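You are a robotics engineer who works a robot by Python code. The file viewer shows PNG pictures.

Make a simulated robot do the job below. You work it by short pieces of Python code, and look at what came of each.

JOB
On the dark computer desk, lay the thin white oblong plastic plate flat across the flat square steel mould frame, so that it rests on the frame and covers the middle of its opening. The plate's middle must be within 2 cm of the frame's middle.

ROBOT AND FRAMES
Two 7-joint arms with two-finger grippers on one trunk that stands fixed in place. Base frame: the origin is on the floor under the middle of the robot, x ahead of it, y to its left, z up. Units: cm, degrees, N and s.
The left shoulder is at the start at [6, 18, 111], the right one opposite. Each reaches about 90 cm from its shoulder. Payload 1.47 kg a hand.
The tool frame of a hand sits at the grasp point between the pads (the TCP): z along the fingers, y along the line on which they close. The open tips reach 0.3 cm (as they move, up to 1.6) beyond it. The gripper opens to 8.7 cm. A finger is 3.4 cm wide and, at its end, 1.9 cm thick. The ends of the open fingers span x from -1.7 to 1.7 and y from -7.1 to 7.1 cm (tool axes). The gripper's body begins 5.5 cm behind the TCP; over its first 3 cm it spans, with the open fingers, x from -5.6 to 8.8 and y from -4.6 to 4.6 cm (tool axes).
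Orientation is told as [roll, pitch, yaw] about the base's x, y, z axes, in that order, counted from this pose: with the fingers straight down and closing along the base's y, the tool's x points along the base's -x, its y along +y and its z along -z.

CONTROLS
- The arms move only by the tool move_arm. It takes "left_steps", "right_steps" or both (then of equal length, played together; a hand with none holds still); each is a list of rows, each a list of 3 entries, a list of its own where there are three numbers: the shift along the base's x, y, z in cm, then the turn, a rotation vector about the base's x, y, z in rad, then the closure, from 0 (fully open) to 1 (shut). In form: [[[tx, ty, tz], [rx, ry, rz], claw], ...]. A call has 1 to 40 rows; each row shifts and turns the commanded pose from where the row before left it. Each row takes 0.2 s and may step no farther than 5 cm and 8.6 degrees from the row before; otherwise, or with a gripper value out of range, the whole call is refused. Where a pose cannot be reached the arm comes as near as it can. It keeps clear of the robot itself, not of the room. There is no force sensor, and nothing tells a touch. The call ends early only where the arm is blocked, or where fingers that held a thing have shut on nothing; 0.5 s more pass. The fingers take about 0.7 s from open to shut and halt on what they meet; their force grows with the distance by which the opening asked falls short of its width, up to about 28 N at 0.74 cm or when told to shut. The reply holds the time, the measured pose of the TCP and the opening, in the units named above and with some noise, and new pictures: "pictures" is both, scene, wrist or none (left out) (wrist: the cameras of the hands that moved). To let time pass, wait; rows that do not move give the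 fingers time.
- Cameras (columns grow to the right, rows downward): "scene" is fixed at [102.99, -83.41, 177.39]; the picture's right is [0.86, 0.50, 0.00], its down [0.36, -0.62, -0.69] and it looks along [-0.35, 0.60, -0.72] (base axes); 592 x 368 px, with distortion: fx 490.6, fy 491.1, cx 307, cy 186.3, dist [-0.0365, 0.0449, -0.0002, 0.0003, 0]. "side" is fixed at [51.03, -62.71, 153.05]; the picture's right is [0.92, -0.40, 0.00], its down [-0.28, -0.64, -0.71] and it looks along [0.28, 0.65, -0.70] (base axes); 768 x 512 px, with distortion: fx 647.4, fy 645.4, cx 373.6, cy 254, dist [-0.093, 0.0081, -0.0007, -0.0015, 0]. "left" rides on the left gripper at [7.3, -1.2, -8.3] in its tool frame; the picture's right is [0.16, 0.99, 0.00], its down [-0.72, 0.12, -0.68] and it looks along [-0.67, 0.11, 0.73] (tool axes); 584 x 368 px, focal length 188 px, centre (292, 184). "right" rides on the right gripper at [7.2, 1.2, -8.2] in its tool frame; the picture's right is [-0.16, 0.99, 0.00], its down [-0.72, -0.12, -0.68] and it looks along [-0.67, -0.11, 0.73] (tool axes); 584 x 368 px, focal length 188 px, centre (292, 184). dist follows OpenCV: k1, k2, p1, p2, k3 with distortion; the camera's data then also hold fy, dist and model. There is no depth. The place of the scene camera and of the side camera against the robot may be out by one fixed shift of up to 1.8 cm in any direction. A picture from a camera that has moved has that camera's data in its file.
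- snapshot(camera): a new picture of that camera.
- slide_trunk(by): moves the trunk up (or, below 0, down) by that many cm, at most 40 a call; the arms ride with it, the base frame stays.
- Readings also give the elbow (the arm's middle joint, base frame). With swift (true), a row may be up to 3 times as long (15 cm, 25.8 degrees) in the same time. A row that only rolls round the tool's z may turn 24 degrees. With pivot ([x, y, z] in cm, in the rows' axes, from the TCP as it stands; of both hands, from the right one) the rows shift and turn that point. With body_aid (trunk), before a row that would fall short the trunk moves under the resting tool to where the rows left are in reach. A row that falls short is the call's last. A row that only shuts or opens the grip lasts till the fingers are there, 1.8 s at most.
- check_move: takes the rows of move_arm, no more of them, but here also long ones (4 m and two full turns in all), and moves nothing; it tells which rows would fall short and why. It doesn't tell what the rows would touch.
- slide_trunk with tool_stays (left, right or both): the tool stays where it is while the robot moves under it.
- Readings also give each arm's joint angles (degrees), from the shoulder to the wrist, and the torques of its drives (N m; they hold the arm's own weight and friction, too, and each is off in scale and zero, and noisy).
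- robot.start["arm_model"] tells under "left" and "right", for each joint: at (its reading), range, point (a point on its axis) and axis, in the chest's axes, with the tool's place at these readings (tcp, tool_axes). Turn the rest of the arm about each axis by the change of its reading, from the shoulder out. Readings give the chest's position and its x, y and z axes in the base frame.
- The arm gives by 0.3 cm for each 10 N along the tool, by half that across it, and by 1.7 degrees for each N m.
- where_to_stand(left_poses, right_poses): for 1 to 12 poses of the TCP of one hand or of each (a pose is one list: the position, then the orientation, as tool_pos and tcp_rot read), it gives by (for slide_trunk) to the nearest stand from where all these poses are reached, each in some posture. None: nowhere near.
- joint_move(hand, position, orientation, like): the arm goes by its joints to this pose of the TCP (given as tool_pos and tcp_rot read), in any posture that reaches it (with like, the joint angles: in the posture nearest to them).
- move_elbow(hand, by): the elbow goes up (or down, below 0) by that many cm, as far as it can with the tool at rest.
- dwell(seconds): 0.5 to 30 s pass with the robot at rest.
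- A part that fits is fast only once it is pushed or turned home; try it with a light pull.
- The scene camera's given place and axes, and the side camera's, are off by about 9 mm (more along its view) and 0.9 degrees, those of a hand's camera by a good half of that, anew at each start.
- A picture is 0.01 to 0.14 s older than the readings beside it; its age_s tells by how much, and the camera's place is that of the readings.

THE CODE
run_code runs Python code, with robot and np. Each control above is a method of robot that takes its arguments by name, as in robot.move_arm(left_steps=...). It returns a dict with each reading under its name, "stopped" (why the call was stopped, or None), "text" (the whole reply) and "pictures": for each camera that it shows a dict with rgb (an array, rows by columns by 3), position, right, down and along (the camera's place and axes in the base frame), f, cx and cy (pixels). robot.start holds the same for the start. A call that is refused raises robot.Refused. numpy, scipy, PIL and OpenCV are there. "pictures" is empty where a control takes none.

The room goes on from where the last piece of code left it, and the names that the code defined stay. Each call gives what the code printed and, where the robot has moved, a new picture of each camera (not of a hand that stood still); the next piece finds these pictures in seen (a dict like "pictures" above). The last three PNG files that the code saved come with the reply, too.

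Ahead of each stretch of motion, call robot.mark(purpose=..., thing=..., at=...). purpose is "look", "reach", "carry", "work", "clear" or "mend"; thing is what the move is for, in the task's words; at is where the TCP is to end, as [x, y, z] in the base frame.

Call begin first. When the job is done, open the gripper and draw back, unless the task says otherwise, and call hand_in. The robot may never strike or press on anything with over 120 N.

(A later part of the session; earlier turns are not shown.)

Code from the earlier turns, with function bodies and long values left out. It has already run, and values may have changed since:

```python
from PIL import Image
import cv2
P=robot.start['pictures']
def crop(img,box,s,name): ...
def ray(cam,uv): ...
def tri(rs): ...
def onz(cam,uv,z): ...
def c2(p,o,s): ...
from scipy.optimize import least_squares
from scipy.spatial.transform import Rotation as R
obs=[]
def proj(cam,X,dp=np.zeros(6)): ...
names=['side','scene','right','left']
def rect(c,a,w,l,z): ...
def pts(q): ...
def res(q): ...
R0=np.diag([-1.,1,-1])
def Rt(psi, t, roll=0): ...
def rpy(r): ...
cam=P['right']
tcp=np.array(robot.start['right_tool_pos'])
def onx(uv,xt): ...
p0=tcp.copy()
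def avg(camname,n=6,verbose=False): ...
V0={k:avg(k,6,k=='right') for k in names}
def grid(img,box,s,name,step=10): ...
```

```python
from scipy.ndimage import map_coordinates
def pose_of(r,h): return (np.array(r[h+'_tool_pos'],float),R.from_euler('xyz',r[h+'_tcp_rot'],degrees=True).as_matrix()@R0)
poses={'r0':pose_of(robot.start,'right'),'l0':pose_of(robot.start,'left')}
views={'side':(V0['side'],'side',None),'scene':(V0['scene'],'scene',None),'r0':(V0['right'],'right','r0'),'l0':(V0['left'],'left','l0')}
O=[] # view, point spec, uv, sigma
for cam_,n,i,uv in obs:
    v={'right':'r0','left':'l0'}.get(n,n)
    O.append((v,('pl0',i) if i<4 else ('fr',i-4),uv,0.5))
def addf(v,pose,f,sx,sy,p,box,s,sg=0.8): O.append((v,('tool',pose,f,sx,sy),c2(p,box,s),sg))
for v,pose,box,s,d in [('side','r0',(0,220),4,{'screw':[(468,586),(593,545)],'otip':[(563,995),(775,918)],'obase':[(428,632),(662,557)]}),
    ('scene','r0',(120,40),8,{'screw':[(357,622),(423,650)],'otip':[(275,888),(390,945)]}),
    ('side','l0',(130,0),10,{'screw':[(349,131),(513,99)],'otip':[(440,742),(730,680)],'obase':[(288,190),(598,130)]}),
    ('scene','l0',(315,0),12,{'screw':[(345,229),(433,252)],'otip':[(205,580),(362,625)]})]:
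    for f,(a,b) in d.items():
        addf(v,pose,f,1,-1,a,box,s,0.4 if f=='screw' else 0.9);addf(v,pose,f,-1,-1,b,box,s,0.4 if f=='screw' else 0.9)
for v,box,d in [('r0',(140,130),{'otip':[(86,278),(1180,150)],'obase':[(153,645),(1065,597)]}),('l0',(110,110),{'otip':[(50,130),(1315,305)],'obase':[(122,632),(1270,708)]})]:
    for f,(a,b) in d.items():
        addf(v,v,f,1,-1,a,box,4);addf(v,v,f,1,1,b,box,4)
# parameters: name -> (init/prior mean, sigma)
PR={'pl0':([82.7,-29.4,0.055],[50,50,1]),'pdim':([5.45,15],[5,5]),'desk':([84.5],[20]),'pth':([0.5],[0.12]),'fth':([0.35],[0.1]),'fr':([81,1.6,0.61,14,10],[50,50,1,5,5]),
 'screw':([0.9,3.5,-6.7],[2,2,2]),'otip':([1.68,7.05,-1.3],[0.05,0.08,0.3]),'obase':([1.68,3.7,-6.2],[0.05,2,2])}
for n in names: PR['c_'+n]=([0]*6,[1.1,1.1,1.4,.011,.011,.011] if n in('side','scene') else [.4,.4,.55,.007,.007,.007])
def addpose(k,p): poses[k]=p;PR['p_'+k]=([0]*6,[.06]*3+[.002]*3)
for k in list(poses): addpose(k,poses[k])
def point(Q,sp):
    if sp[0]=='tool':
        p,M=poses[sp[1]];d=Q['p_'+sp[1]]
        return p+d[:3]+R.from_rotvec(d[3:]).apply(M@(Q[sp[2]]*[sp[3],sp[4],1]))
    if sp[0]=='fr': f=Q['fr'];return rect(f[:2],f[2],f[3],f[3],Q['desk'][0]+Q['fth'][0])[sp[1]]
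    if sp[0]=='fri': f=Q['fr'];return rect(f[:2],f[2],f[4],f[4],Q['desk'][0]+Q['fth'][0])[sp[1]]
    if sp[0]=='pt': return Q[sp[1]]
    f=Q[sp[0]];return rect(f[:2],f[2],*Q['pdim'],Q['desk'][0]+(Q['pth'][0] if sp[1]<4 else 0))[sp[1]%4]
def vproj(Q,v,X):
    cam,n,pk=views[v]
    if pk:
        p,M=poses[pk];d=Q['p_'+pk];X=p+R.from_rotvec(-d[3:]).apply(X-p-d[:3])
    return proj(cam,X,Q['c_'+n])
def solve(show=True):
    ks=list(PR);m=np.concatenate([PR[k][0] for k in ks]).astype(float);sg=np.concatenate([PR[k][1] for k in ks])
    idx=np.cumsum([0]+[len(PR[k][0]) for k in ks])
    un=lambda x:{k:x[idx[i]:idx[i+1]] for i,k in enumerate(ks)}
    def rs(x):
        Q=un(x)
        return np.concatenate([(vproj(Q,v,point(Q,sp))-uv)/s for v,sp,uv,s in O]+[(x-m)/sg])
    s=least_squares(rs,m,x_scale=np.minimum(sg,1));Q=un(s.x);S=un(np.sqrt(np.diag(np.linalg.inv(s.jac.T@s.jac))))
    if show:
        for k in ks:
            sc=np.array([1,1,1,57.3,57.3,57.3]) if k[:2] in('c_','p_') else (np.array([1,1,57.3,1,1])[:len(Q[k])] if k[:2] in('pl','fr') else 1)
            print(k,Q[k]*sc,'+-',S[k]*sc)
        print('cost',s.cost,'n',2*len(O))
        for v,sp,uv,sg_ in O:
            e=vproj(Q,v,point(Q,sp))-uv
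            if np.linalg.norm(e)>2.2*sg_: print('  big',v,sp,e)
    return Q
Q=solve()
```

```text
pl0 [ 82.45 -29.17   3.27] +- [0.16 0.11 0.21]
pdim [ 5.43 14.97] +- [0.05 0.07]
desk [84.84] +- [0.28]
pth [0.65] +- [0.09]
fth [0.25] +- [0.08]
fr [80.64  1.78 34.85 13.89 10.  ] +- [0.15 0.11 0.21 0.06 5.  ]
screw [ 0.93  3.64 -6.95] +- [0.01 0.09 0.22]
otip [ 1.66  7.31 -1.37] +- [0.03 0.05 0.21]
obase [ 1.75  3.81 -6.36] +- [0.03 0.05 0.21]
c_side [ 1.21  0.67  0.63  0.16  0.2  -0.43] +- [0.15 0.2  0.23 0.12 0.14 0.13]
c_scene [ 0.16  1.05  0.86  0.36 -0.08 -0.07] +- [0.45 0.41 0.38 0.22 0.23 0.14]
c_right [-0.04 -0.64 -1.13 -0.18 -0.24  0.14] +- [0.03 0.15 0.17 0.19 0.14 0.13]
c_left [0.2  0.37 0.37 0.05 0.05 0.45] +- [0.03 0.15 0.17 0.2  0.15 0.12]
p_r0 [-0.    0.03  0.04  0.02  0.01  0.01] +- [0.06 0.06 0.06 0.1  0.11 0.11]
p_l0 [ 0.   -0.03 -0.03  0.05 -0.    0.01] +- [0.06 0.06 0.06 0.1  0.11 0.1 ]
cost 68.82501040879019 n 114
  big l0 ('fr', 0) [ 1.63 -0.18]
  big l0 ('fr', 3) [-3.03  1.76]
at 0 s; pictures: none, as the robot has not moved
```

```python
O=[o for o in O if not(o[0]=='l0' and o[1]==('fr',3))]
Q=solve()
def cal(cam,n,Q):
    d=Q['c_'+n];Rm=np.array([cam['right'],cam['down'],cam['along']]);c=dict(cam)
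    c['position']=cam['position']+Rm.T@d[:3];M=R.from_rotvec(d[3:]).as_matrix()@Rm
    c['right'],c['down'],c['along']=M;return c
def projN(cam,X):
    Rm=np.array([cam['right'],cam['down'],cam['along']]);xc=(np.asarray(X)-cam['position'])@Rm.T
    x,y=xc[...,0]/xc[...,2],xc[...,1]/xc[...,2]
    k1,k2,p1,p2,k3=cam.get('dist',np.zeros(5));r2=x*x+y*y; f=1+k1*r2+k2*r2*r2
    return np.stack([cam['cx']+cam['f']*(x*f+2*p1*x*y+p2*(r2+2*x*x)),cam['cy']+cam.get('fy',cam['f'])*(y*f+p1*(r2+2*y*y)+2*p2*x*y)],-1)
def warp(cam,o,u,v,ur,vr,s,gridstep=1):
    U,Vv=np.meshgrid(np.arange(ur[0],ur[1],1/s),np.arange(vr[0],vr[1],1/s))
    X=np.array(o)+U[...,None]*np.array(u)+Vv[...,None]*np.array(v)
    uv=(projN(cam,X)-0.5).astype(np.float32)
    im=cv2.remap(cam['rgb'],uv[...,0],uv[...,1],cv2.INTER_CUBIC)
    if gridstep:
        g=im.copy()
        for a in np.arange(np.ceil(ur[0]/gridstep)*gridstep,ur[1],gridstep):
            x=int(round((a-ur[0])*s));cv2.line(g,(x,0),(x,im.shape[0]),(255,255,255),1);cv2.putText(im,'%g'%a,(x+2,12),0,0.45,(0,255,0))
        for a in np.arange(np.ceil(vr[0]/gridstep)*gridstep,vr[1],gridstep):
            y=int(round((a-vr[0])*s));cv2.line(g,(0,y),(im.shape[1],y),(255,255,255),1);cv2.putText(im,'%g'%a,(2,y-2),0,0.45,(0,255,0))
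        im=cv2.addWeighted(im,0.75,g,0.25,0)
    return im
cr=cal(V0['right'],'right',Q);cl=cal(V0['left'],'left',Q)
p,M=poses['r0'];a=warp(cr,p+M[:,0]*1.55,M[:,1],M[:,2],(-8,8),(-7.5,1.5),70)
p,M=poses['l0'];b=warp(cl,p+M[:,0]*1.55,M[:,1],M[:,2],(-8,8),(-7.5,1.5),70)
Image.fromarray(np.vstack([a,b])).save('a.png')
cs=cal(V0['side'],'side',Q);cc=cal(V0['scene'],'scene',Q)
Image.fromarray(np.hstack([warp(c,[0,0,84.8],[1,0,0],[0,-1,0],(55,120),(-30,65),9,5) for c in (cs,cc)])).save('b.png')
```

```text
pl0 [ 82.51 -29.16   3.27] +- [0.16 0.11 0.21]
pdim [ 5.43 14.96] +- [0.05 0.07]
desk [85.03] +- [0.28]
pth [0.53] +- [0.09]
fth [0.33] +- [0.08]
fr [80.65  1.61 35.01 13.96 10.  ] +- [0.15 0.11 0.21 0.06 5.  ]
screw [ 0.93  3.65 -6.97] +- [0.01 0.09 0.22]
otip [ 1.66  7.3  -1.37] +- [0.03 0.05 0.21]
obase [ 1.75  3.8  -6.36] +- [0.03 0.05 0.21]
c_side [ 1.14  0.7   0.61  0.09  0.11 -0.36] +- [0.15 0.2  0.23 0.13 0.14 0.13]
c_scene [ 0.31  1.06  0.78  0.34 -0.01 -0.01] +- [0.45 0.41 0.38 0.22 0.24 0.14]
c_right [-0.04 -0.64 -1.11 -0.08 -0.26  0.09] +- [0.03 0.15 0.17 0.2  0.14 0.13]
c_left [0.2  0.37 0.39 0.09 0.04 0.45] +- [0.03 0.15 0.17 0.2  0.15 0.12]
p_r0 [-0.    0.03  0.03  0.05 -0.01  0.  ] +- [0.06 0.06 0.06 0.1  0.11 0.11]
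p_l0 [ 0.   -0.02 -0.02  0.04 -0.01  0.01] +- [0.06 0.06 0.06 0.1  0.11 0.1 ]
cost 33.313724185242656 n 112
at 0 s; pictures: a.png, b.png
```

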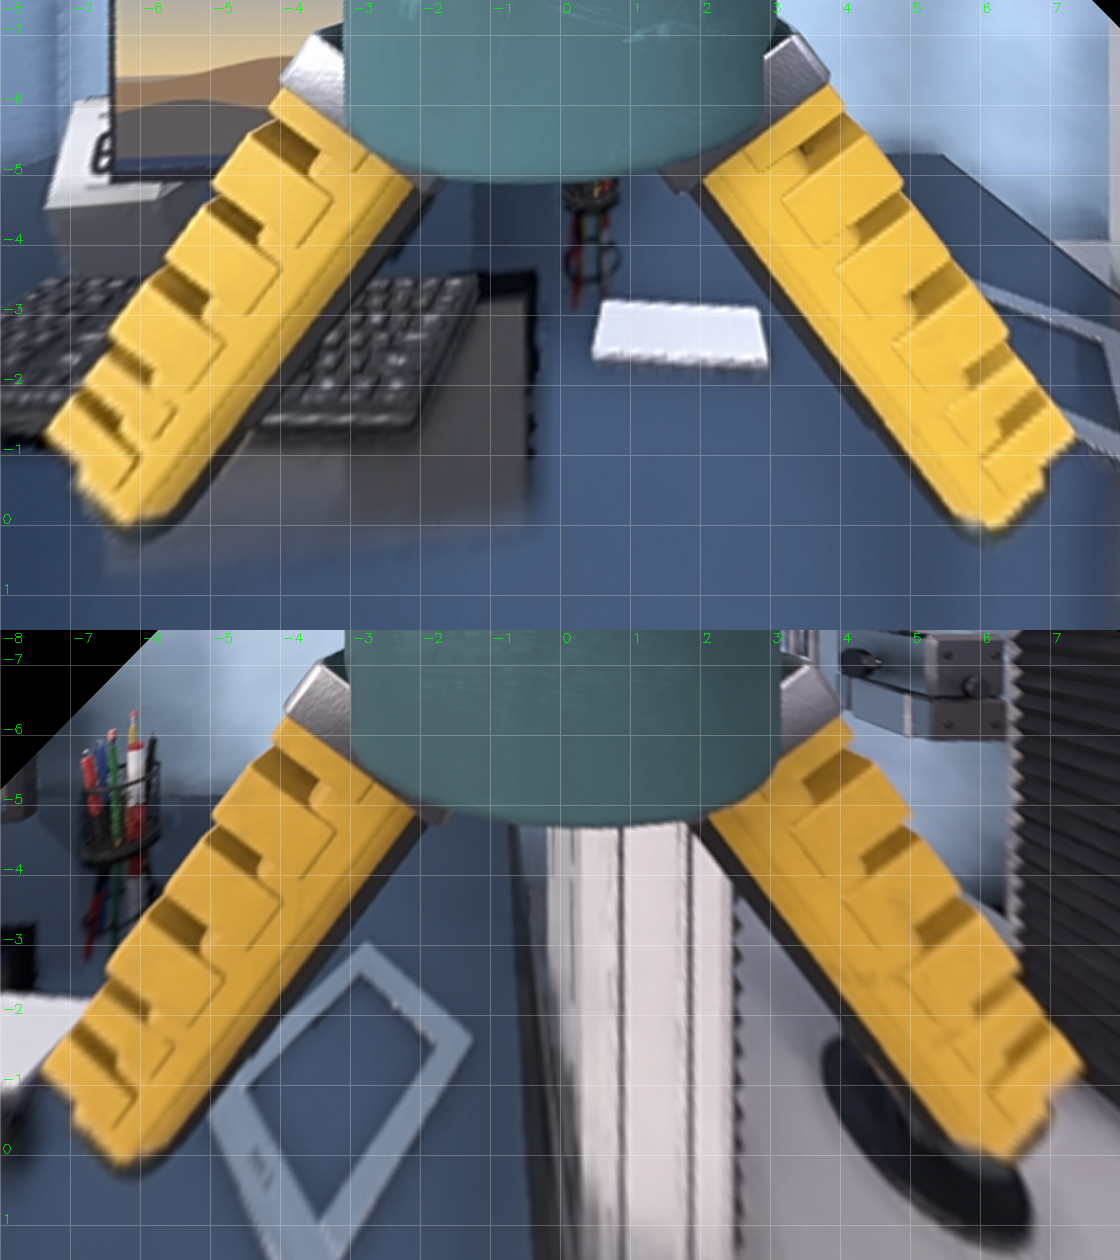

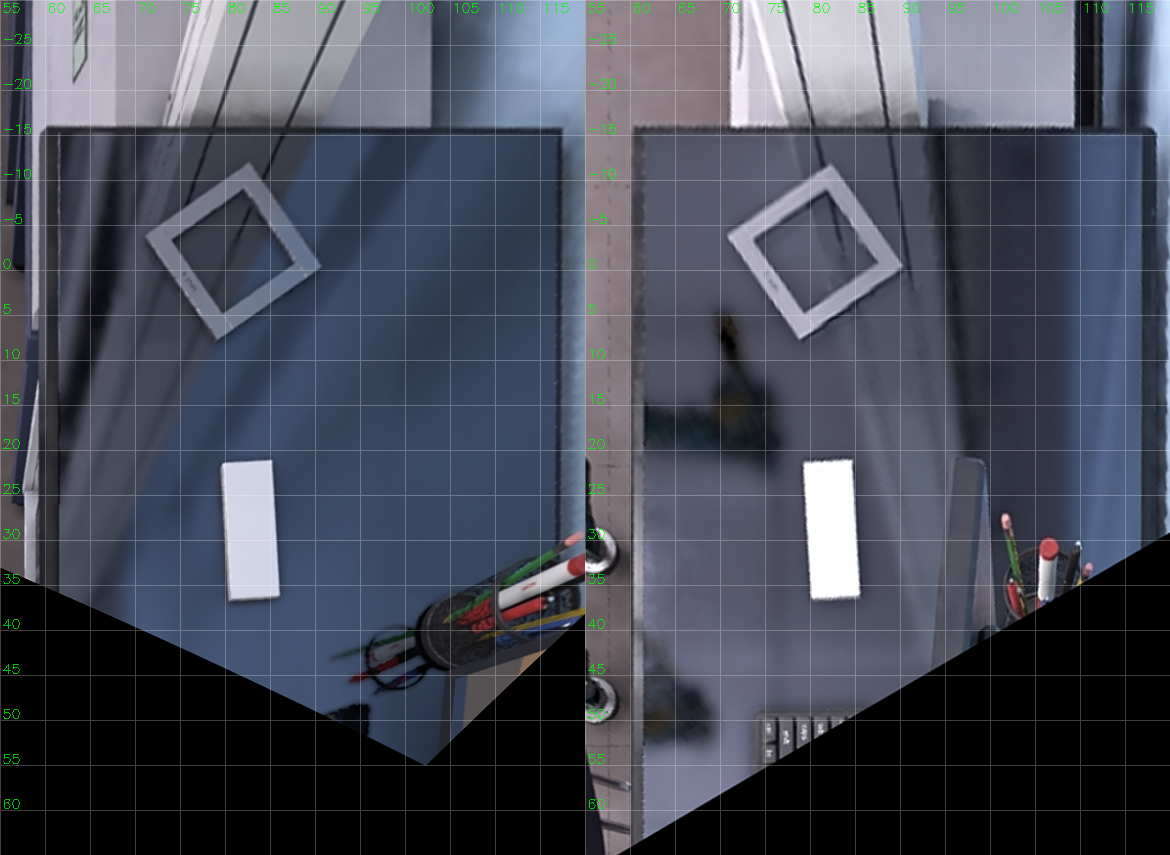

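```python
def finger(ang=40.,tipy=5.85,tipz=0.3,rc=0.5,re=0.3,hw=1.62):
    # cloud of the pad side of one finger (+y); ang: pad's lean; (tipy,tipz): farthest point
    pts=[]
    core=[(x,-l) for x in np.linspace(-(hw-re),hw-re,9) for l in np.arange(rc-re,2.5,0.1)]
    core+=[(s*(hw-rc+(rc-re)*np.sin(a)),-(rc-re)*(1-np.cos(a))) for s in(-1,1) for a in np.linspace(0,np.pi/2,7)]+[(x,0) for x in np.linspace(-(hw-rc),hw-rc,23)]
    core=np.array(core);a=np.radians(ang)
    C=np.c_[core[:,0],tipy+core[:,1]*np.sin(a),tipz-re+core[:,1]*np.cos(a)]
    return C,re
def boxdist(X,pl,z0,z1,dim):
    u=np.array([np.cos(pl[2]),np.sin(pl[2])]);v=np.array([-u[1],u[0]]);d=X[:,:2]-pl[:2]
    q=np.c_[abs(d@u)-dim[0]/2,abs(d@v)-dim[1]/2,abs(X[:,2]-(z0+z1)/2)-(z1-z0)/2]
    return np.linalg.norm(np.maximum(q,0),axis=1)+np.minimum(q.max(1),0)
def straddle(psi,t,r,Q,far=0.5,hz=0.05,show=True):
    pl=Q['pl0'];zd=Q['desk'][0];th=Q['pth'][0]
    u=np.array([np.cos(pl[2]),np.sin(pl[2]),0]);v=np.array([-u[1],u[0],0])
    M=Rt(psi,t).as_matrix()@R0;C,re=finger();L=C@M.T;Rr=(C*[1,-1,1])@M.T
    z=zd+hz-(L[:,2].min()-re)
    def ext(F,sgn):
        dz=np.maximum(F[:,2]+z-(zd+th),0);ok=dz<re;e=sgn*F[ok]@u+np.sqrt(re**2-dz[ok]**2);return e.max()*sgn,F[ok][e.argmax()]
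    eL,cL=ext(L,-1);eR,cR=ext(Rr,1)
    gap=eL-eR-Q['pdim'][0]
    p=np.r_[pl[:2],z]+u*(Q['pdim'][0]/2+far-eL)+v*(r-cL@v)
    w=p-M[:,2]*19.24
    if show: print(psi,t,r,'gap %.2f'%gap,p,'reach %.2f'%np.linalg.norm((w-[5.91,-17.98,0])[:2]),'wrist z %.1f'%w[2],'cam clr %.1f'%((p+M@[8.8,0,-7.2])[2]-zd),'worst %.1f'%((p+M@[8.8,0,-5.5])[2]-zd))
    return p,cL
for psi in(-38,-42,-45,-48):
    for t in(33,35,37):
        for r in (2,3.5): straddle(psi,t,r,Q)
```

```text
-38 33 2 gap 0.80 [ 83.61 -32.09  86.03] reach 69.87 wrist z 102.2 cam clr 2.2 worst 0.8
-38 33 3.5 gap 0.80 [ 83.53 -30.59  86.03] reach 69.63 wrist z 102.2 cam clr 2.2 worst 0.8
-38 35 2 gap 0.80 [ 83.62 -32.06  86.07] reach 69.40 wrist z 101.8 cam clr 1.9 worst 0.5
-38 35 3.5 gap 0.80 [ 83.54 -30.56  86.07] reach 69.17 wrist z 101.8 cam clr 1.9 worst 0.5
-38 37 2 gap 0.81 [ 83.63 -32.05  86.11] reach 68.95 wrist z 101.5 cam clr 1.5 worst 0.2
-38 37 3.5 gap 0.81 [ 83.55 -30.55  86.11] reach 68.73 wrist z 101.5 cam clr 1.5 worst 0.2
-42 33 2 gap 1.42 [ 83.26 -31.92  86.03] reach 69.91 wrist z 102.2 cam clr 2.2 worst 0.8
-42 33 3.5 gap 1.42 [ 83.18 -30.42  86.03] reach 69.69 wrist z 102.2 cam clr 2.2 worst 0.8
-42 35 2 gap 1.42 [ 83.27 -31.9   86.07] reach 69.47 wrist z 101.8 cam clr 1.9 worst 0.5
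-42 35 3.5 gap 1.42 [ 83.19 -30.4   86.07] reach 69.26 wrist z 101.8 cam clr 1.9 worst 0.5
-42 37 2 gap 1.43 [ 83.28 -31.89  86.11] reach 69.04 wrist z 101.5 cam clr 1.5 worst 0.2
-42 37 3.5 gap 1.43 [ 83.2  -30.39  86.11] reach 68.84 wrist z 101.5 cam clr 1.5 worst 0.2
-45 33 2 gap 1.86 [ 83.01 -31.78  86.03] reach 69.98 wrist z 102.2 cam clr 2.2 worst 0.8
-45 33 3.5 gap 1.86 [ 82.92 -30.28  86.03] reach 69.77 wrist z 102.2 cam clr 2.2 worst 0.8
-45 35 2 gap 1.86 [ 83.02 -31.76  86.07] reach 69.56 wrist z 101.8 cam clr 1.9 worst 0.5
-45 35 3.5 gap 1.86 [ 82.93 -30.26  86.07] reach 69.36 wrist z 101.8 cam clr 1.9 worst 0.5
-45 37 2 gap 1.86 [ 83.03 -31.75  86.11] reach 69.16 wrist z 101.5 cam clr 1.5 worst 0.2
-45 37 3.5 gap 1.86 [ 82.94 -30.25  86.11] reach 68.97 wrist z 101.5 cam clr 1.5 worst 0.2
-48 33 2 gap 2.28 [ 82.76 -31.62  86.03] reach 70.08 wrist z 102.2 cam clr 2.2 worst 0.8
-48 33 3.5 gap 2.28 [ 82.67 -30.12  86.03] reach 69.89 wrist z 102.2 cam clr 2.2 worst 0.8
-48 35 2 gap 2.28 [ 82.77 -31.61  86.07] reach 69.69 wrist z 101.8 cam clr 1.9 worst 0.5
-48 35 3.5 gap 2.28 [ 82.69 -30.11  86.07] reach 69.50 wrist z 101.8 cam clr 1.9 worst 0.5
-48 37 2 gap 2.28 [ 82.78 -31.6   86.11] reach 69.31 wrist z 101.5 cam clr 1.5 worst 0.2
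-48 37 3.5 gap 2.28 [ 82.7  -30.1   86.11] reach 69.13 wrist z 101.5 cam clr 1.5 worst 0.2
at 0 s; pictures: none, as the robot has not moved
```

```python
from scipy.spatial.transform import Slerp
def rows_from(ps,rs,cl):
    return [[list(map(float,ps[i+1]-ps[i])),list(map(float,(rs[i+1]*rs[i].inv()).as_rotvec())),float(cl[i+1])] for i in range(len(ps)-1)]
def ease(n): s=np.linspace(0,1,n+1);return s*s*(3-2*s)
def line(p0,r0,p1,r1,n,c0=0,c1=0):
    s=ease(n);sl=Slerp([0,1],R.concatenate([r0,r1]))
    return rows_from([p0+(p1-p0)*a for a in s],[sl(a) for a in s],c0+(c1-c0)*s)
pS,cL=straddle(-46,35,3,Q,far=0.6)
robot.mark(purpose='reach',thing='white plastic plate',at=[round(float(a),1) for a in pS])
r1=robot.slide_trunk(by=-8);print(r1['text'])
V1=avg('right',4);addpose('r1',pose_of(r1,'right'));views['r1']=(V1,'right','r1')
cp=np.array(r1['right_tool_pos']);crot=R.from_euler('xyz',r1['right_tcp_rot'],degrees=True)
tp=pS+[-0.2,0,4];rows=line(cp,crot,tp,Rt(-46,35),15)
ck=robot.check_move(right_steps=rows);print(ck['text'])
if 'every row' in ck['text']:
    r2=robot.move_arm(right_steps=rows);print(r2['text']);cp=tp;crot=Rt(-46,35);print(cp,rpy(crot))
```

```text
-46 35 3 gap 2.00 [ 82.98 -30.71  86.07] reach 69.57 wrist z 101.8 cam clr 1.9 worst 0.5
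clock: 1.5
left_tool_pos: [59.16, 13.85, 106.49]
left_tcp_rot: [-0.1, -0.1, 0.0]
left_gripper_width: 8.67
left_joint angles: [-11.2, 31.0, 1.6, 81.5, -21.3, 73.2, 19.8]
left_joint torques: [-6.33, -16.46, 3.16, -7.05, -0.13, 0.03, -0.02]
left_elbow: [27.45, 24.26, 131.88]
right_tool_pos: [47.76, -33.22, 106.33]
right_tcp_rot: [0.0, -0.1, 0.0]
right_gripper_width: 8.69
right_joint angles: [2.7, 9.5, -7.2, 102.4, -20.4, 66.0, -1.8]
right_joint torques: [-3.55, -10.69, 3.96, -6.61, -0.01, 0.04, -0.04]
right_elbow: [15.33, -30.97, 135.71]
trunk travel left (down, up): [-2.9, 20.1]
chest position: [3.07, -0.06, 103.0]
chest axes: [[1.0, 0.0, 0.0004], [0.0, 1.0, 0.0], [-0.0004, 0.0, 1.0]]
every row is in reach
clock: 5.0
left_tool_pos: [59.14, 13.9, 106.51]
left_tcp_rot: [-0.1, 0.0, 0.0]
left_gripper_width: 8.67
left_joint angles: [-11.2, 31.0, 1.5, 81.5, -21.3, 73.1, 19.8]
left_joint torques: [-6.84, -16.94, 3.41, -7.38, -0.02, 0.14, -0.08]
left_elbow: [27.45, 24.26, 131.88]
right_tool_pos: [82.77, -30.79, 89.84]
right_tcp_rot: [0.3, -35.0, -46.2]
right_gripper_width: 8.69
right_joint angles: [-3.0, 72.1, -22.9, 32.6, -27.2, 51.4, 55.2]
right_joint torques: [-9.65, -24.45, 0.16, -8.15, -0.48, -0.4, -0.06]
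right_elbow: [41.73, -20.28, 110.64]
right joints allow a turn about the tool's z of: [120.0, -230.0]
trunk travel left (down, up): [-2.9, 20.1]
chest position: [3.1, -0.05, 102.99]
chest axes: [[1.0, 0.0, 0.0001], [0.0, 1.0, -0.0001], [-0.0001, 0.0001, 1.0]]
[ 82.78 -30.71  90.07] [np.float64(-6.3611093629270335e-15), np.float64(-34.99999999999999), np.float64(-45.99999999999999)]
at 5 s; pictures: scene, right, left, side
```

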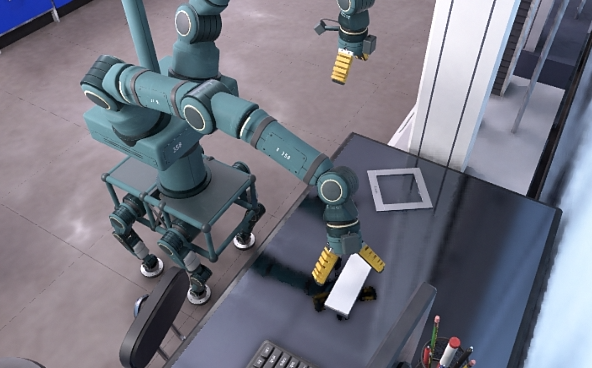

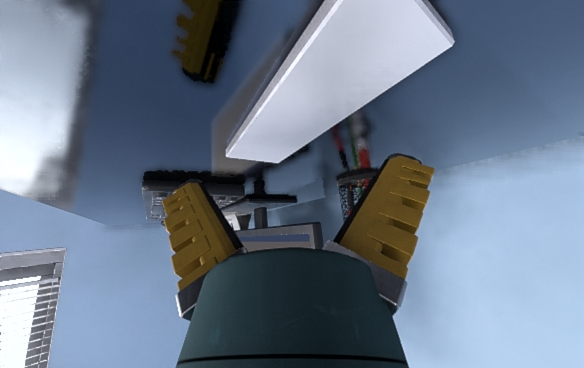

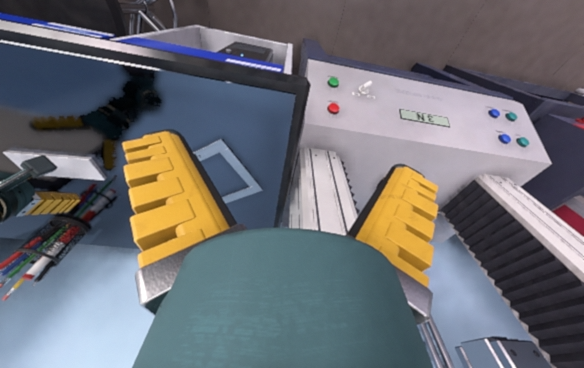

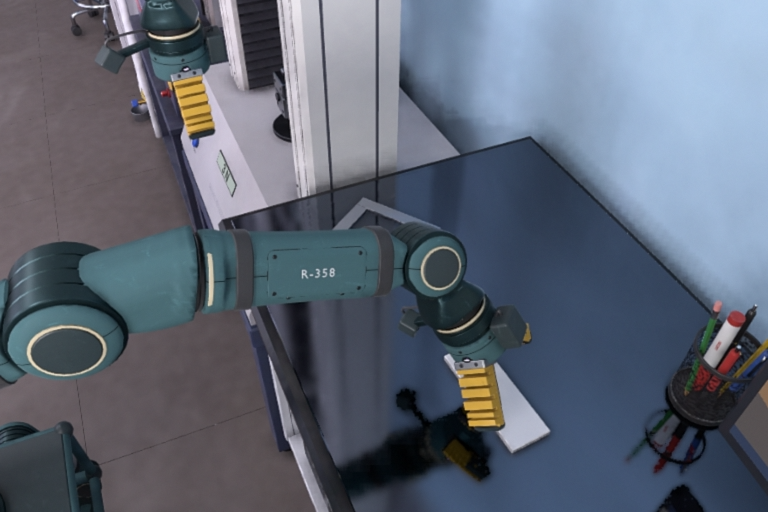

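```python
V2={k:avg(k,6) for k in names}
addpose('r2',pose_of(r2,'right'));views['r2']=(V2['right'],'right','r2')
addpose('l2',pose_of(r2,'left'));views['l2']=(V2['left'],'left','l2')
for k in('r0','r1','r2'):
    c=views[k][0];p,M=poses[k];print(M.T@(c['position']-p),(M.T@c['along'])*100,(M.T@c['right'])*100)
print(V2['right']['position'],r2['pictures']['right']['position'] if 'right' in r2['pictures'] else None,seen['right']['position'])
crop(V2['right']['rgb'],(150,0,470,220),4,'a.png')
crop(V2['side']['rgb'],(385,285,565,490),6,'b.png')
crop(V2['scene']['rgb'],(295,210,405,330),10,'c.png')
```

```text
[ 7.09  1.1  -8.25] [-67.18 -10.87  73.27] [-15.93  98.72   0.03]
[ 7.16  1.15 -7.9 ] [-67.09 -10.7   73.38] [-15.7   98.76   0.06]
[ 7.27  1.3  -8.09] [-67.03 -11.05  73.39] [-15.89  98.74   0.35]
[ 76.34 -22.27  92.3 ] None [ 76.34 -22.27  92.3 ]
at 5 s; pictures: a.png, b.png, c.png
```

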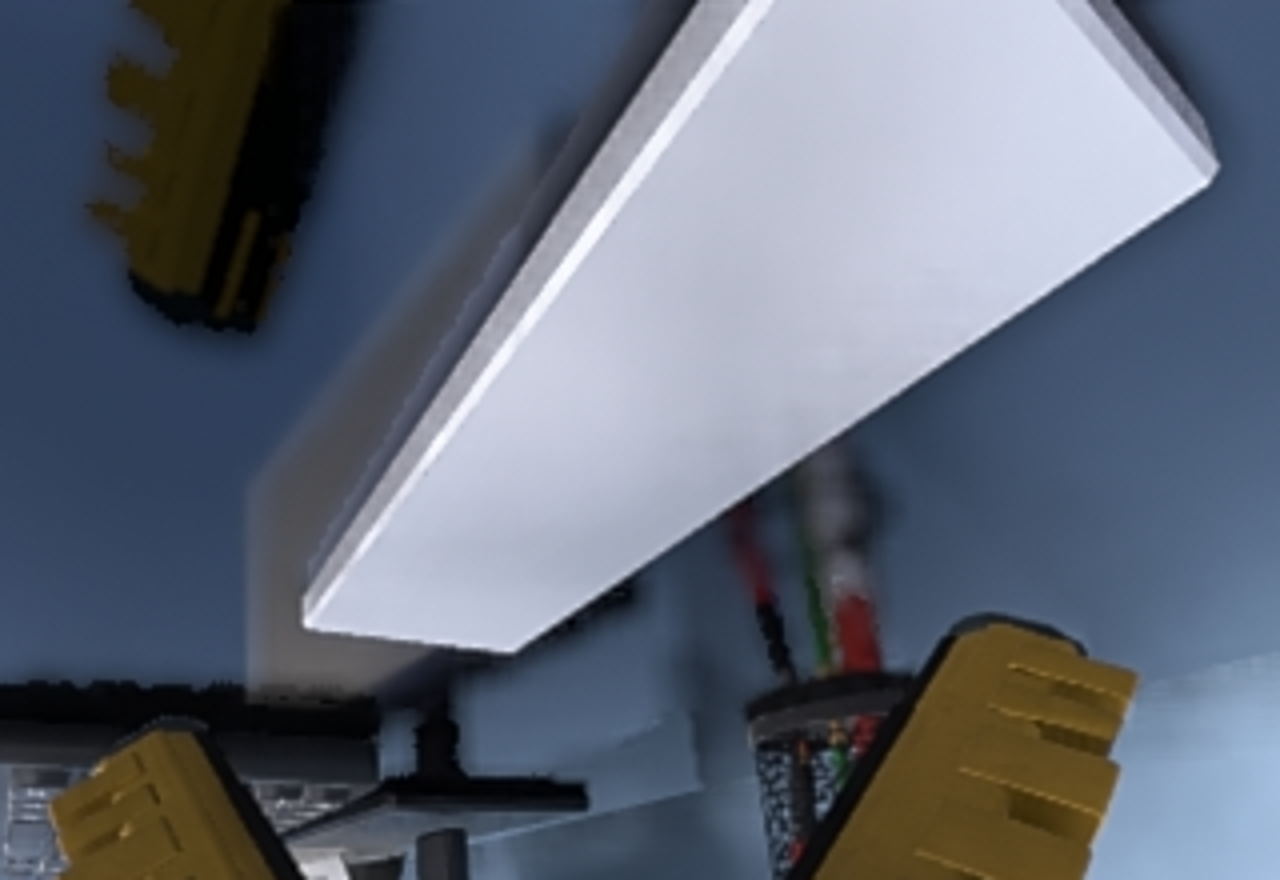

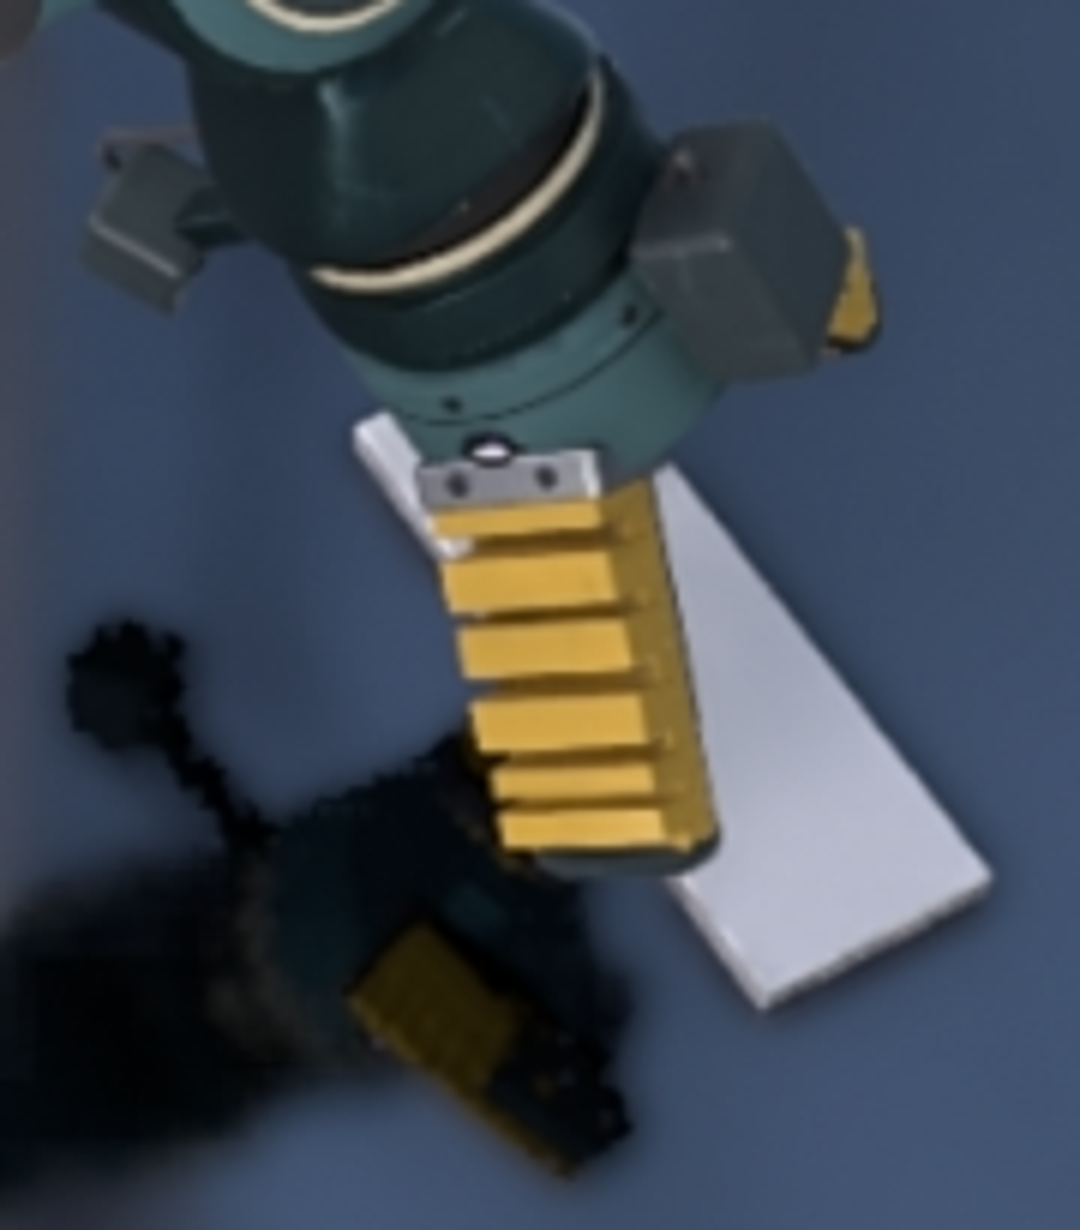

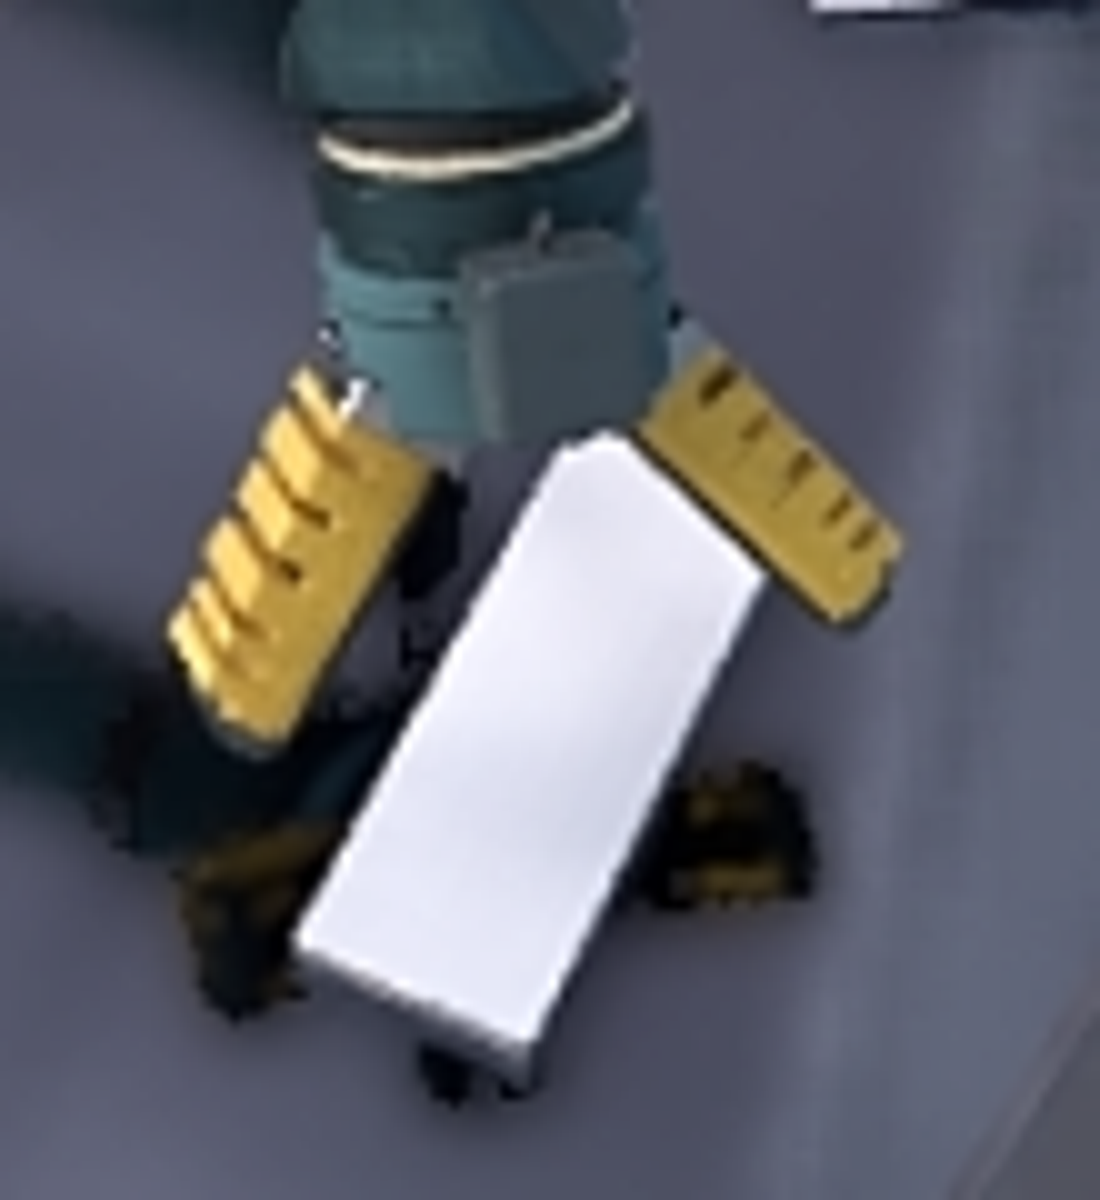

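```python
PR['ch']=([0.1],[0.04])
for n in names: PR['b_'+n]=([0.0],[0.15])
E=[] # edge observations: view, plate key, side, kind, uv list, sigma
def pl_lines(Q,pk,side):
    f=Q[pk];w,l=Q['pdim'];ch=Q.get('ch',[0.1])[0];z0=Q['desk'][0]+(Q['fth'][0] if pk.endswith('F') else 0);z1=z0+Q['pth'][0];out=[]
    for ins,z in[(ch,z1),(0,z1-ch),(0,z0+ch),(ch,z0)]:
        c=rect(f[:2],f[2],w-2*ins,l-2*ins,z);out.append((c[side],c[(side+1)%4]))
    return np.array(out),np.r_[f[:2],z1]
def vcam(Q,v):
    cam,n,pk=views[v];c=cal(cam,n,Q)
    if pk:
        p,M=poses[pk];d=Q.get('p_'+pk,np.zeros(6));Rr=R.from_rotvec(d[3:]).as_matrix()
        c['position']=p+d[:3]+Rr@(c['position']-p)
        for k in('right','down','along'): c[k]=Rr@c[k]
    return c
def undist(cam,uv):
    K=np.array([[cam['f'],0,cam['cx']],[0,cam.get('fy',cam['f']),cam['cy']],[0,0,1]])
    p=cv2.undistortPoints(np.array(uv,float).reshape(-1,1,2),K,np.array(cam.get('dist',np.zeros(5)),float))[:,0]
    return np.c_[p,np.ones(len(p))]
def edist(c,Ls,ctr,xn):
    Rm=np.array([c['right'],c['down'],c['along']]);A=(Ls-c['position'])@Rm.T;n=np.cross(A[:,0],A[:,1])
    n/=np.linalg.norm(n[:,:2],axis=1)[:,None];n*=-np.sign(n[0]@(Rm@(ctr-c['position'])))
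    return n@xn.T*c['f']   # >0: outside of the line
def find_edges(Q,v,pk,side,span=(0.12,0.88),rad=3,N=14):
    c=vcam(Q,v);Ls,ctr=pl_lines(Q,pk,side);g=c['rgbf'].mean(2)
    mid=undist(c,projN(c,Ls[0].mean(0)));j=edist(c,Ls,ctr,mid)[:,0].argmin();a,b=Ls[j];out=[]
    for s in np.linspace(*span,N):
        X=a+(b-a)*s
        if (X-c['position'])@c['along']<1: continue
        u=projN(c,X);t=projN(c,a+(b-a)*(s+0.01))-u;t/=np.linalg.norm(t);n=np.array([t[1],-t[0]])
        if n@(projN(c,X+0.02*np.r_[(ctr-X)[:2],0])-u)>0:n=-n
        if not(rad+3<u[0]<g.shape[1]-rad-3 and rad+3<u[1]<g.shape[0]-rad-3):continue
        d=np.arange(-rad-2,rad+2.01,0.1)
        pr=np.mean([map_coordinates(g,(u+k*t+d[:,None]*n-0.5).T[::-1],order=1) for k in(-1,-.5,0,.5,1)],0)
        gr=-(pr[20:]-pr[:-20]);i=gr[10:-10].argmax()+20;hi,lo=pr[i-20],pr[i+20]
        col=c['rgbf'][int(u[1]+(d[i]-2)*n[1]),int(u[0]+(d[i]-2)*n[0])]
        if hi-lo<35 or col[0]>col[2]+20:continue
        k=i-20+np.argmax(pr[i-20:i+21]<(hi+lo)/2);dd=d[k]-0.1*((hi+lo)/2-pr[k])/(pr[k-1]-pr[k]+1e-9)
        out.append((s,dd,u+dd*n))
    if len(out)<3:return None
    S=np.array([o[0] for o in out]);D=np.array([o[1] for o in out]);U=np.array([o[2] for o in out]);ok=np.ones(len(S),bool);T=(U-U[0])@t
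    while ok.sum()>3:
        e=abs(np.polyval(np.polyfit(T[ok],D[ok],1),T)-D)*ok
        if e.max()<0.35:break
        ok[e.argmax()]=False
    return U[ok]
_point=point
def point(Q,sp):
    if sp[0]=='mir':
        X=_point(Q,sp[1:]).copy();X[2]=2*Q['desk'][0]-X[2];return X
    return _point(Q,sp)
def solve(show=True,Qi={},only=None):
    ks=list(PR);m=np.concatenate([PR[k][0] for k in ks]).astype(float);sg=np.concatenate([PR[k][1] for k in ks])
    x0=np.concatenate([Qi.get(k,PR[k][0]) for k in ks]).astype(float)
    idx=np.cumsum([0]+[len(PR[k][0]) for k in ks])
    un=lambda x:{k:x[idx[i]:idx[i+1]] for i,k in enumerate(ks)}
    def eres(Q,C,e):
        v,pk,side,kind,xn,s=e;d=edist(C[v],*pl_lines(Q,pk,side),xn)
        return d.min(0)-Q['b_'+views[v][1]][0] if kind=='sil' else d[kind]
    def rs(x):
        Q=un(x);C={v:vcam(Q,v) for v in views}
        return np.concatenate([(projN(C[v],point(Q,sp))-uv)/s for v,sp,uv,s in O]+[eres(Q,C,e)/e[5]/np.sqrt(len(e[4])/2) for e in E]+[(x-m)/sg])
    s=least_squares(rs,x0,x_scale=np.minimum(sg,1),max_nfev=8,ftol=1e-4);Q=un(s.x);S=un(np.sqrt(np.diag(np.linalg.inv(s.jac.T@s.jac))))
    if show:
        for k in ks:
            if only and k not in only: continue
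            sc=np.array([1,1,1,57.3,57.3,57.3]) if k[:2] in('c_','p_') else (np.array([1,1,57.3,1,1])[:len(Q[k])] if k[:2] in('pl','fr') else 1)
            print(k,Q[k]*sc,'+-',S[k]*sc)
        print('cost',s.cost,'n',2*len(O)+2*len(E));C={v:vcam(Q,v) for v in views}
        for v,sp,uv,sg_ in O:
            e=projN(C[v],point(Q,sp))-uv
            if np.linalg.norm(e)>2.2*sg_ or sp[0]=='mir': print('  big',v,sp,e)
        for e in E:
            r=eres(Q,C,e)
            if abs(r).max()>2.5*e[5]:print('  edge',e[:4],r)
    return Q
views['side2']=(V2['side'],'side',None);views['scene2']=(V2['scene'],'scene',None)
for f,(a,b) in {'screw':[(458,485),(546,477)],'otip':[(503,851),(668,842)],'obase':[(430,511),(601,500)]}.items():
    addf('side','r2',f,1,-1,a,(385,285),6,0.3 if f=='screw' else 0.6);addf('side','r2',f,-1,-1,b,(385,285),6,0.3 if f=='screw' else 0.6)
addf('scene','r2','otip',1,-1,(165,632),(295,210),10,0.6);addf('scene','r2','otip',-1,1,(907,545),(295,210),10,0.6)
nO=len(O)
for i,p in {1:(1218,176),2:(517,655),3:(301,628)}.items(): O.append(('r2',('pl0',i),c2(p,(150,0),4),2.0))
Q=solve(False,Q);O=O[:nO]
for v,sides in [('side',range(4)),('scene2',[1,2,3]),('r0',range(4)),('r1',range(4)),('r2',range(4))]:
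    for sd_ in sides:
        span=(0.12,0.88)
        if v=='scene2' and sd_==1: span=(0.2,0.9)
        if v=='r2' and sd_==0: span=(0.5,0.92)
        U=find_edges(Q,v,'pl0',sd_,span,rad=5 if v=='r2' else 2)
        if U is not None: E.append((v,'pl0',sd_,'sil',undist(views[v][0],U),0.25 if v=='r2' else 0.35));print(v,sd_,len(U),(U[[0,-1]]-[150,0])*4 if v=='r2' else '')
for sd_,kind,ps in [(3,0,[(774,2),(315,622)]),(3,1,[(749,2),(306,620)]),(0,0,[(1057,2),(1208,182)]),(0,1,[(1089,2),(1218,167)])]:
    E.append(('r2','pl0',sd_,kind,undist(V2['right'],[c2(p,(150,0),4) for p in ps]),0.5))
O=[(v,sp,uv,(1.0 if sp[0]=='pl0' else s)) for v,sp,uv,s in O]
O.append(('r2',('mir','tool','r2','otip',1,-1),c2((88,210),(150,0),4),50))
Q=solve(True,Q)
```

```text
side 0 14 
side 1 14 
side 2 13 
side 3 13 
scene2 1 14 
scene2 2 14 
scene2 3 14 
r0 0 14 
r0 1 14 
r0 2 14 
r0 3 13 
r1 1 11 
r1 2 14 
r1 3 10 
r2 0 4 [[1133.67   28.78]
 [1188.81  128.27]]
r2 1 14 [[1027.93  306.55]
 [ 545.01  631.89]]
r2 2 14 [[486.9  650.79]
 [329.27 632.12]]
r2 3 11 [[327.54 559.75]
 [626.   110.75]]
pl0 [ 82.67 -29.26   3.11] +- [0.08 0.07 0.15]
pdim [ 5.44 14.91] +- [0.03 0.05]
desk [84.89] +- [0.15]
pth [0.72] +- [0.03]
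fth [0.37] +- [0.07]
fr [80.77  1.65 35.04 14.04 10.  ] +- [0.1  0.09 0.2  0.05 5.  ]
screw [ 0.94  3.72 -7.19] +- [0.01 0.05 0.14]
otip [ 1.68  7.43 -1.57] +- [0.02 0.03 0.15]
obase [ 1.76  3.88 -6.64] +- [0.02 0.03 0.15]
c_side [ 1.31  0.51  0.19  0.22  0.17 -0.35] +- [0.13 0.16 0.11 0.1  0.12 0.08]
c_scene [0.46 0.82 0.18 0.49 0.05 0.04] +- [0.39 0.32 0.2  0.17 0.21 0.1 ]
c_right [-0.01 -0.49 -1.45 -0.29 -0.13 -0.02] +- [0.03 0.11 0.11 0.12 0.11 0.11]
c_left [ 0.18  0.51  0.07  0.02 -0.09  0.47] +- [0.03 0.11 0.11 0.17 0.13 0.12]
p_r0 [-0.01 -0.   -0.02  0.03  0.03 -0.02] +- [0.05 0.05 0.05 0.1  0.09 0.09]
p_l0 [ 0.02  0.01 -0.05  0.07  0.    0.04] +- [0.05 0.06 0.05 0.1  0.11 0.1 ]
p_r1 [ 0.03 -0.01  0.05 -0.   -0.15 -0.04] +- [0.06 0.06 0.06 0.11 0.09 0.1 ]
p_r2 [-0.05  0.01  0.02  0.16  0.08  0.03] +- [0.06 0.05 0.05 0.1  0.1  0.1 ]
p_l2 [-0. -0. -0.  0. -0.  0.] +- [0.06 0.06 0.06 0.11 0.11 0.11]
ch [0.1] +- [0.01]
b_side [-0.04] +- [0.12]
b_scene [-0.11] +- [0.11]
b_right [0.03] +- [0.09]
b_left [0.] +- [0.15]
cost 130.54062717516942 n 174
  big r2 ('mir', 'tool', 'r2', 'otip', 1, -1) [-3.09  3.94]
  edge ('r2', 'pl0', 0, 'sil') [ 1.49  1.54 -2.32 -2.22]
  edge ('r2', 'pl0', 3, 'sil') [-0.26 -0.26 -0.24 -0.04 -0.03  0.1   0.24  0.37  0.57  0.79  1.02]
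  edge ('r2', 'pl0', 3, 0) [-0.38 -1.42]
at 5 s; pictures: none, as the robot has not moved
```

```python
def overlay(Q,v,pk,box,s,name,gain=1.0,extra=[]):
    c=vcam(Q,v);im=Image.fromarray(np.clip(255*(c['rgbf']/255)**(1/gain),0,255).astype(np.uint8)).crop(box);im=np.array(im.resize((im.width*s,im.height*s),Image.BICUBIC))
    if pk:
      for sd_ in range(4):
        Ls,ctr=pl_lines(Q,pk,sd_)
        for j,(a,b) in enumerate(Ls):
            for t in np.linspace(0,1,31):
                X=a+(b-a)*t
                if (X-c['position'])@c['along']<1:continue
                u=(projN(c,X)-box[:2])*s;cv2.circle(im,(int(u[0]),int(u[1])),1,[(255,0,0),(0,200,0),(255,255,0),(0,255,255)][j],-1)
    for X in extra:
        u=(projN(c,X)-box[:2])*s;cv2.circle(im,(int(u[0]),int(u[1])),2,(255,0,255),-1)
    Image.fromarray(im).save(name)
E=[e for e in E if e[:4]!=('r2','pl0',0,'sil')]
Q=solve(True,Q)
overlay(Q,'r2','pl0',(160,0,350,170),7,'a.png',1.3,[point(Q,O[-1][1])])
overlay(Q,'r2','pl0',(390,0,470,70),12,'b.png',1.3)
```

```text
pl0 [ 82.74 -29.31   3.49] +- [0.08 0.07 0.16]
pdim [ 5.38 14.9 ] +- [0.03 0.05]
desk [84.8] +- [0.15]
pth [0.77] +- [0.03]
fth [0.36] +- [0.07]
fr [80.82  1.6  35.09 14.04 10.  ] +- [0.1  0.09 0.2  0.05 5.  ]
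screw [ 0.94  3.73 -7.05] +- [0.01 0.05 0.14]
otip [ 1.68  7.44 -1.42] +- [0.02 0.03 0.15]
obase [ 1.76  3.88 -6.49] +- [0.02 0.03 0.15]
c_side [ 1.3   0.58  0.21  0.23  0.12 -0.26] +- [0.13 0.16 0.11 0.1  0.12 0.08]
c_scene [0.55 0.88 0.19 0.52 0.09 0.07] +- [0.39 0.32 0.2  0.17 0.21 0.1 ]
c_right [ 0.01 -0.63 -1.35 -0.04 -0.03  0.01] +- [0.03 0.11 0.11 0.12 0.11 0.11]
c_left [ 0.18  0.4   0.17  0.11 -0.06  0.51] +- [0.03 0.11 0.11 0.17 0.13 0.12]
p_r0 [-0.01 -0.   -0.03  0.06  0.1   0.03] +- [0.05 0.05 0.05 0.1  0.09 0.09]
p_l0 [ 0.01  0.   -0.05  0.04 -0.01  0.05] +- [0.05 0.06 0.05 0.1  0.11 0.1 ]
p_r1 [ 0.02 -0.01  0.03 -0.01 -0.1  -0.03] +- [0.06 0.06 0.06 0.11 0.09 0.1 ]
p_r2 [-0.03  0.02  0.05  0.01  0.01 -0.06] +- [0.06 0.05 0.05 0.1  0.1  0.1 ]
p_l2 [ 0. -0. -0.  0.  0. -0.] +- [0.06 0.06 0.06 0.11 0.11 0.11]
ch [0.11] +- [0.01]
b_side [-0.01] +- [0.12]
b_scene [-0.08] +- [0.11]
b_right [0.11] +- [0.09]
b_left [0.] +- [0.15]
cost 55.332401535694764 n 172
  big r2 ('mir', 'tool', 'r2', 'otip', 1, -1) [-3.48  3.17]
at 5 s; pictures: a.png, b.png
```

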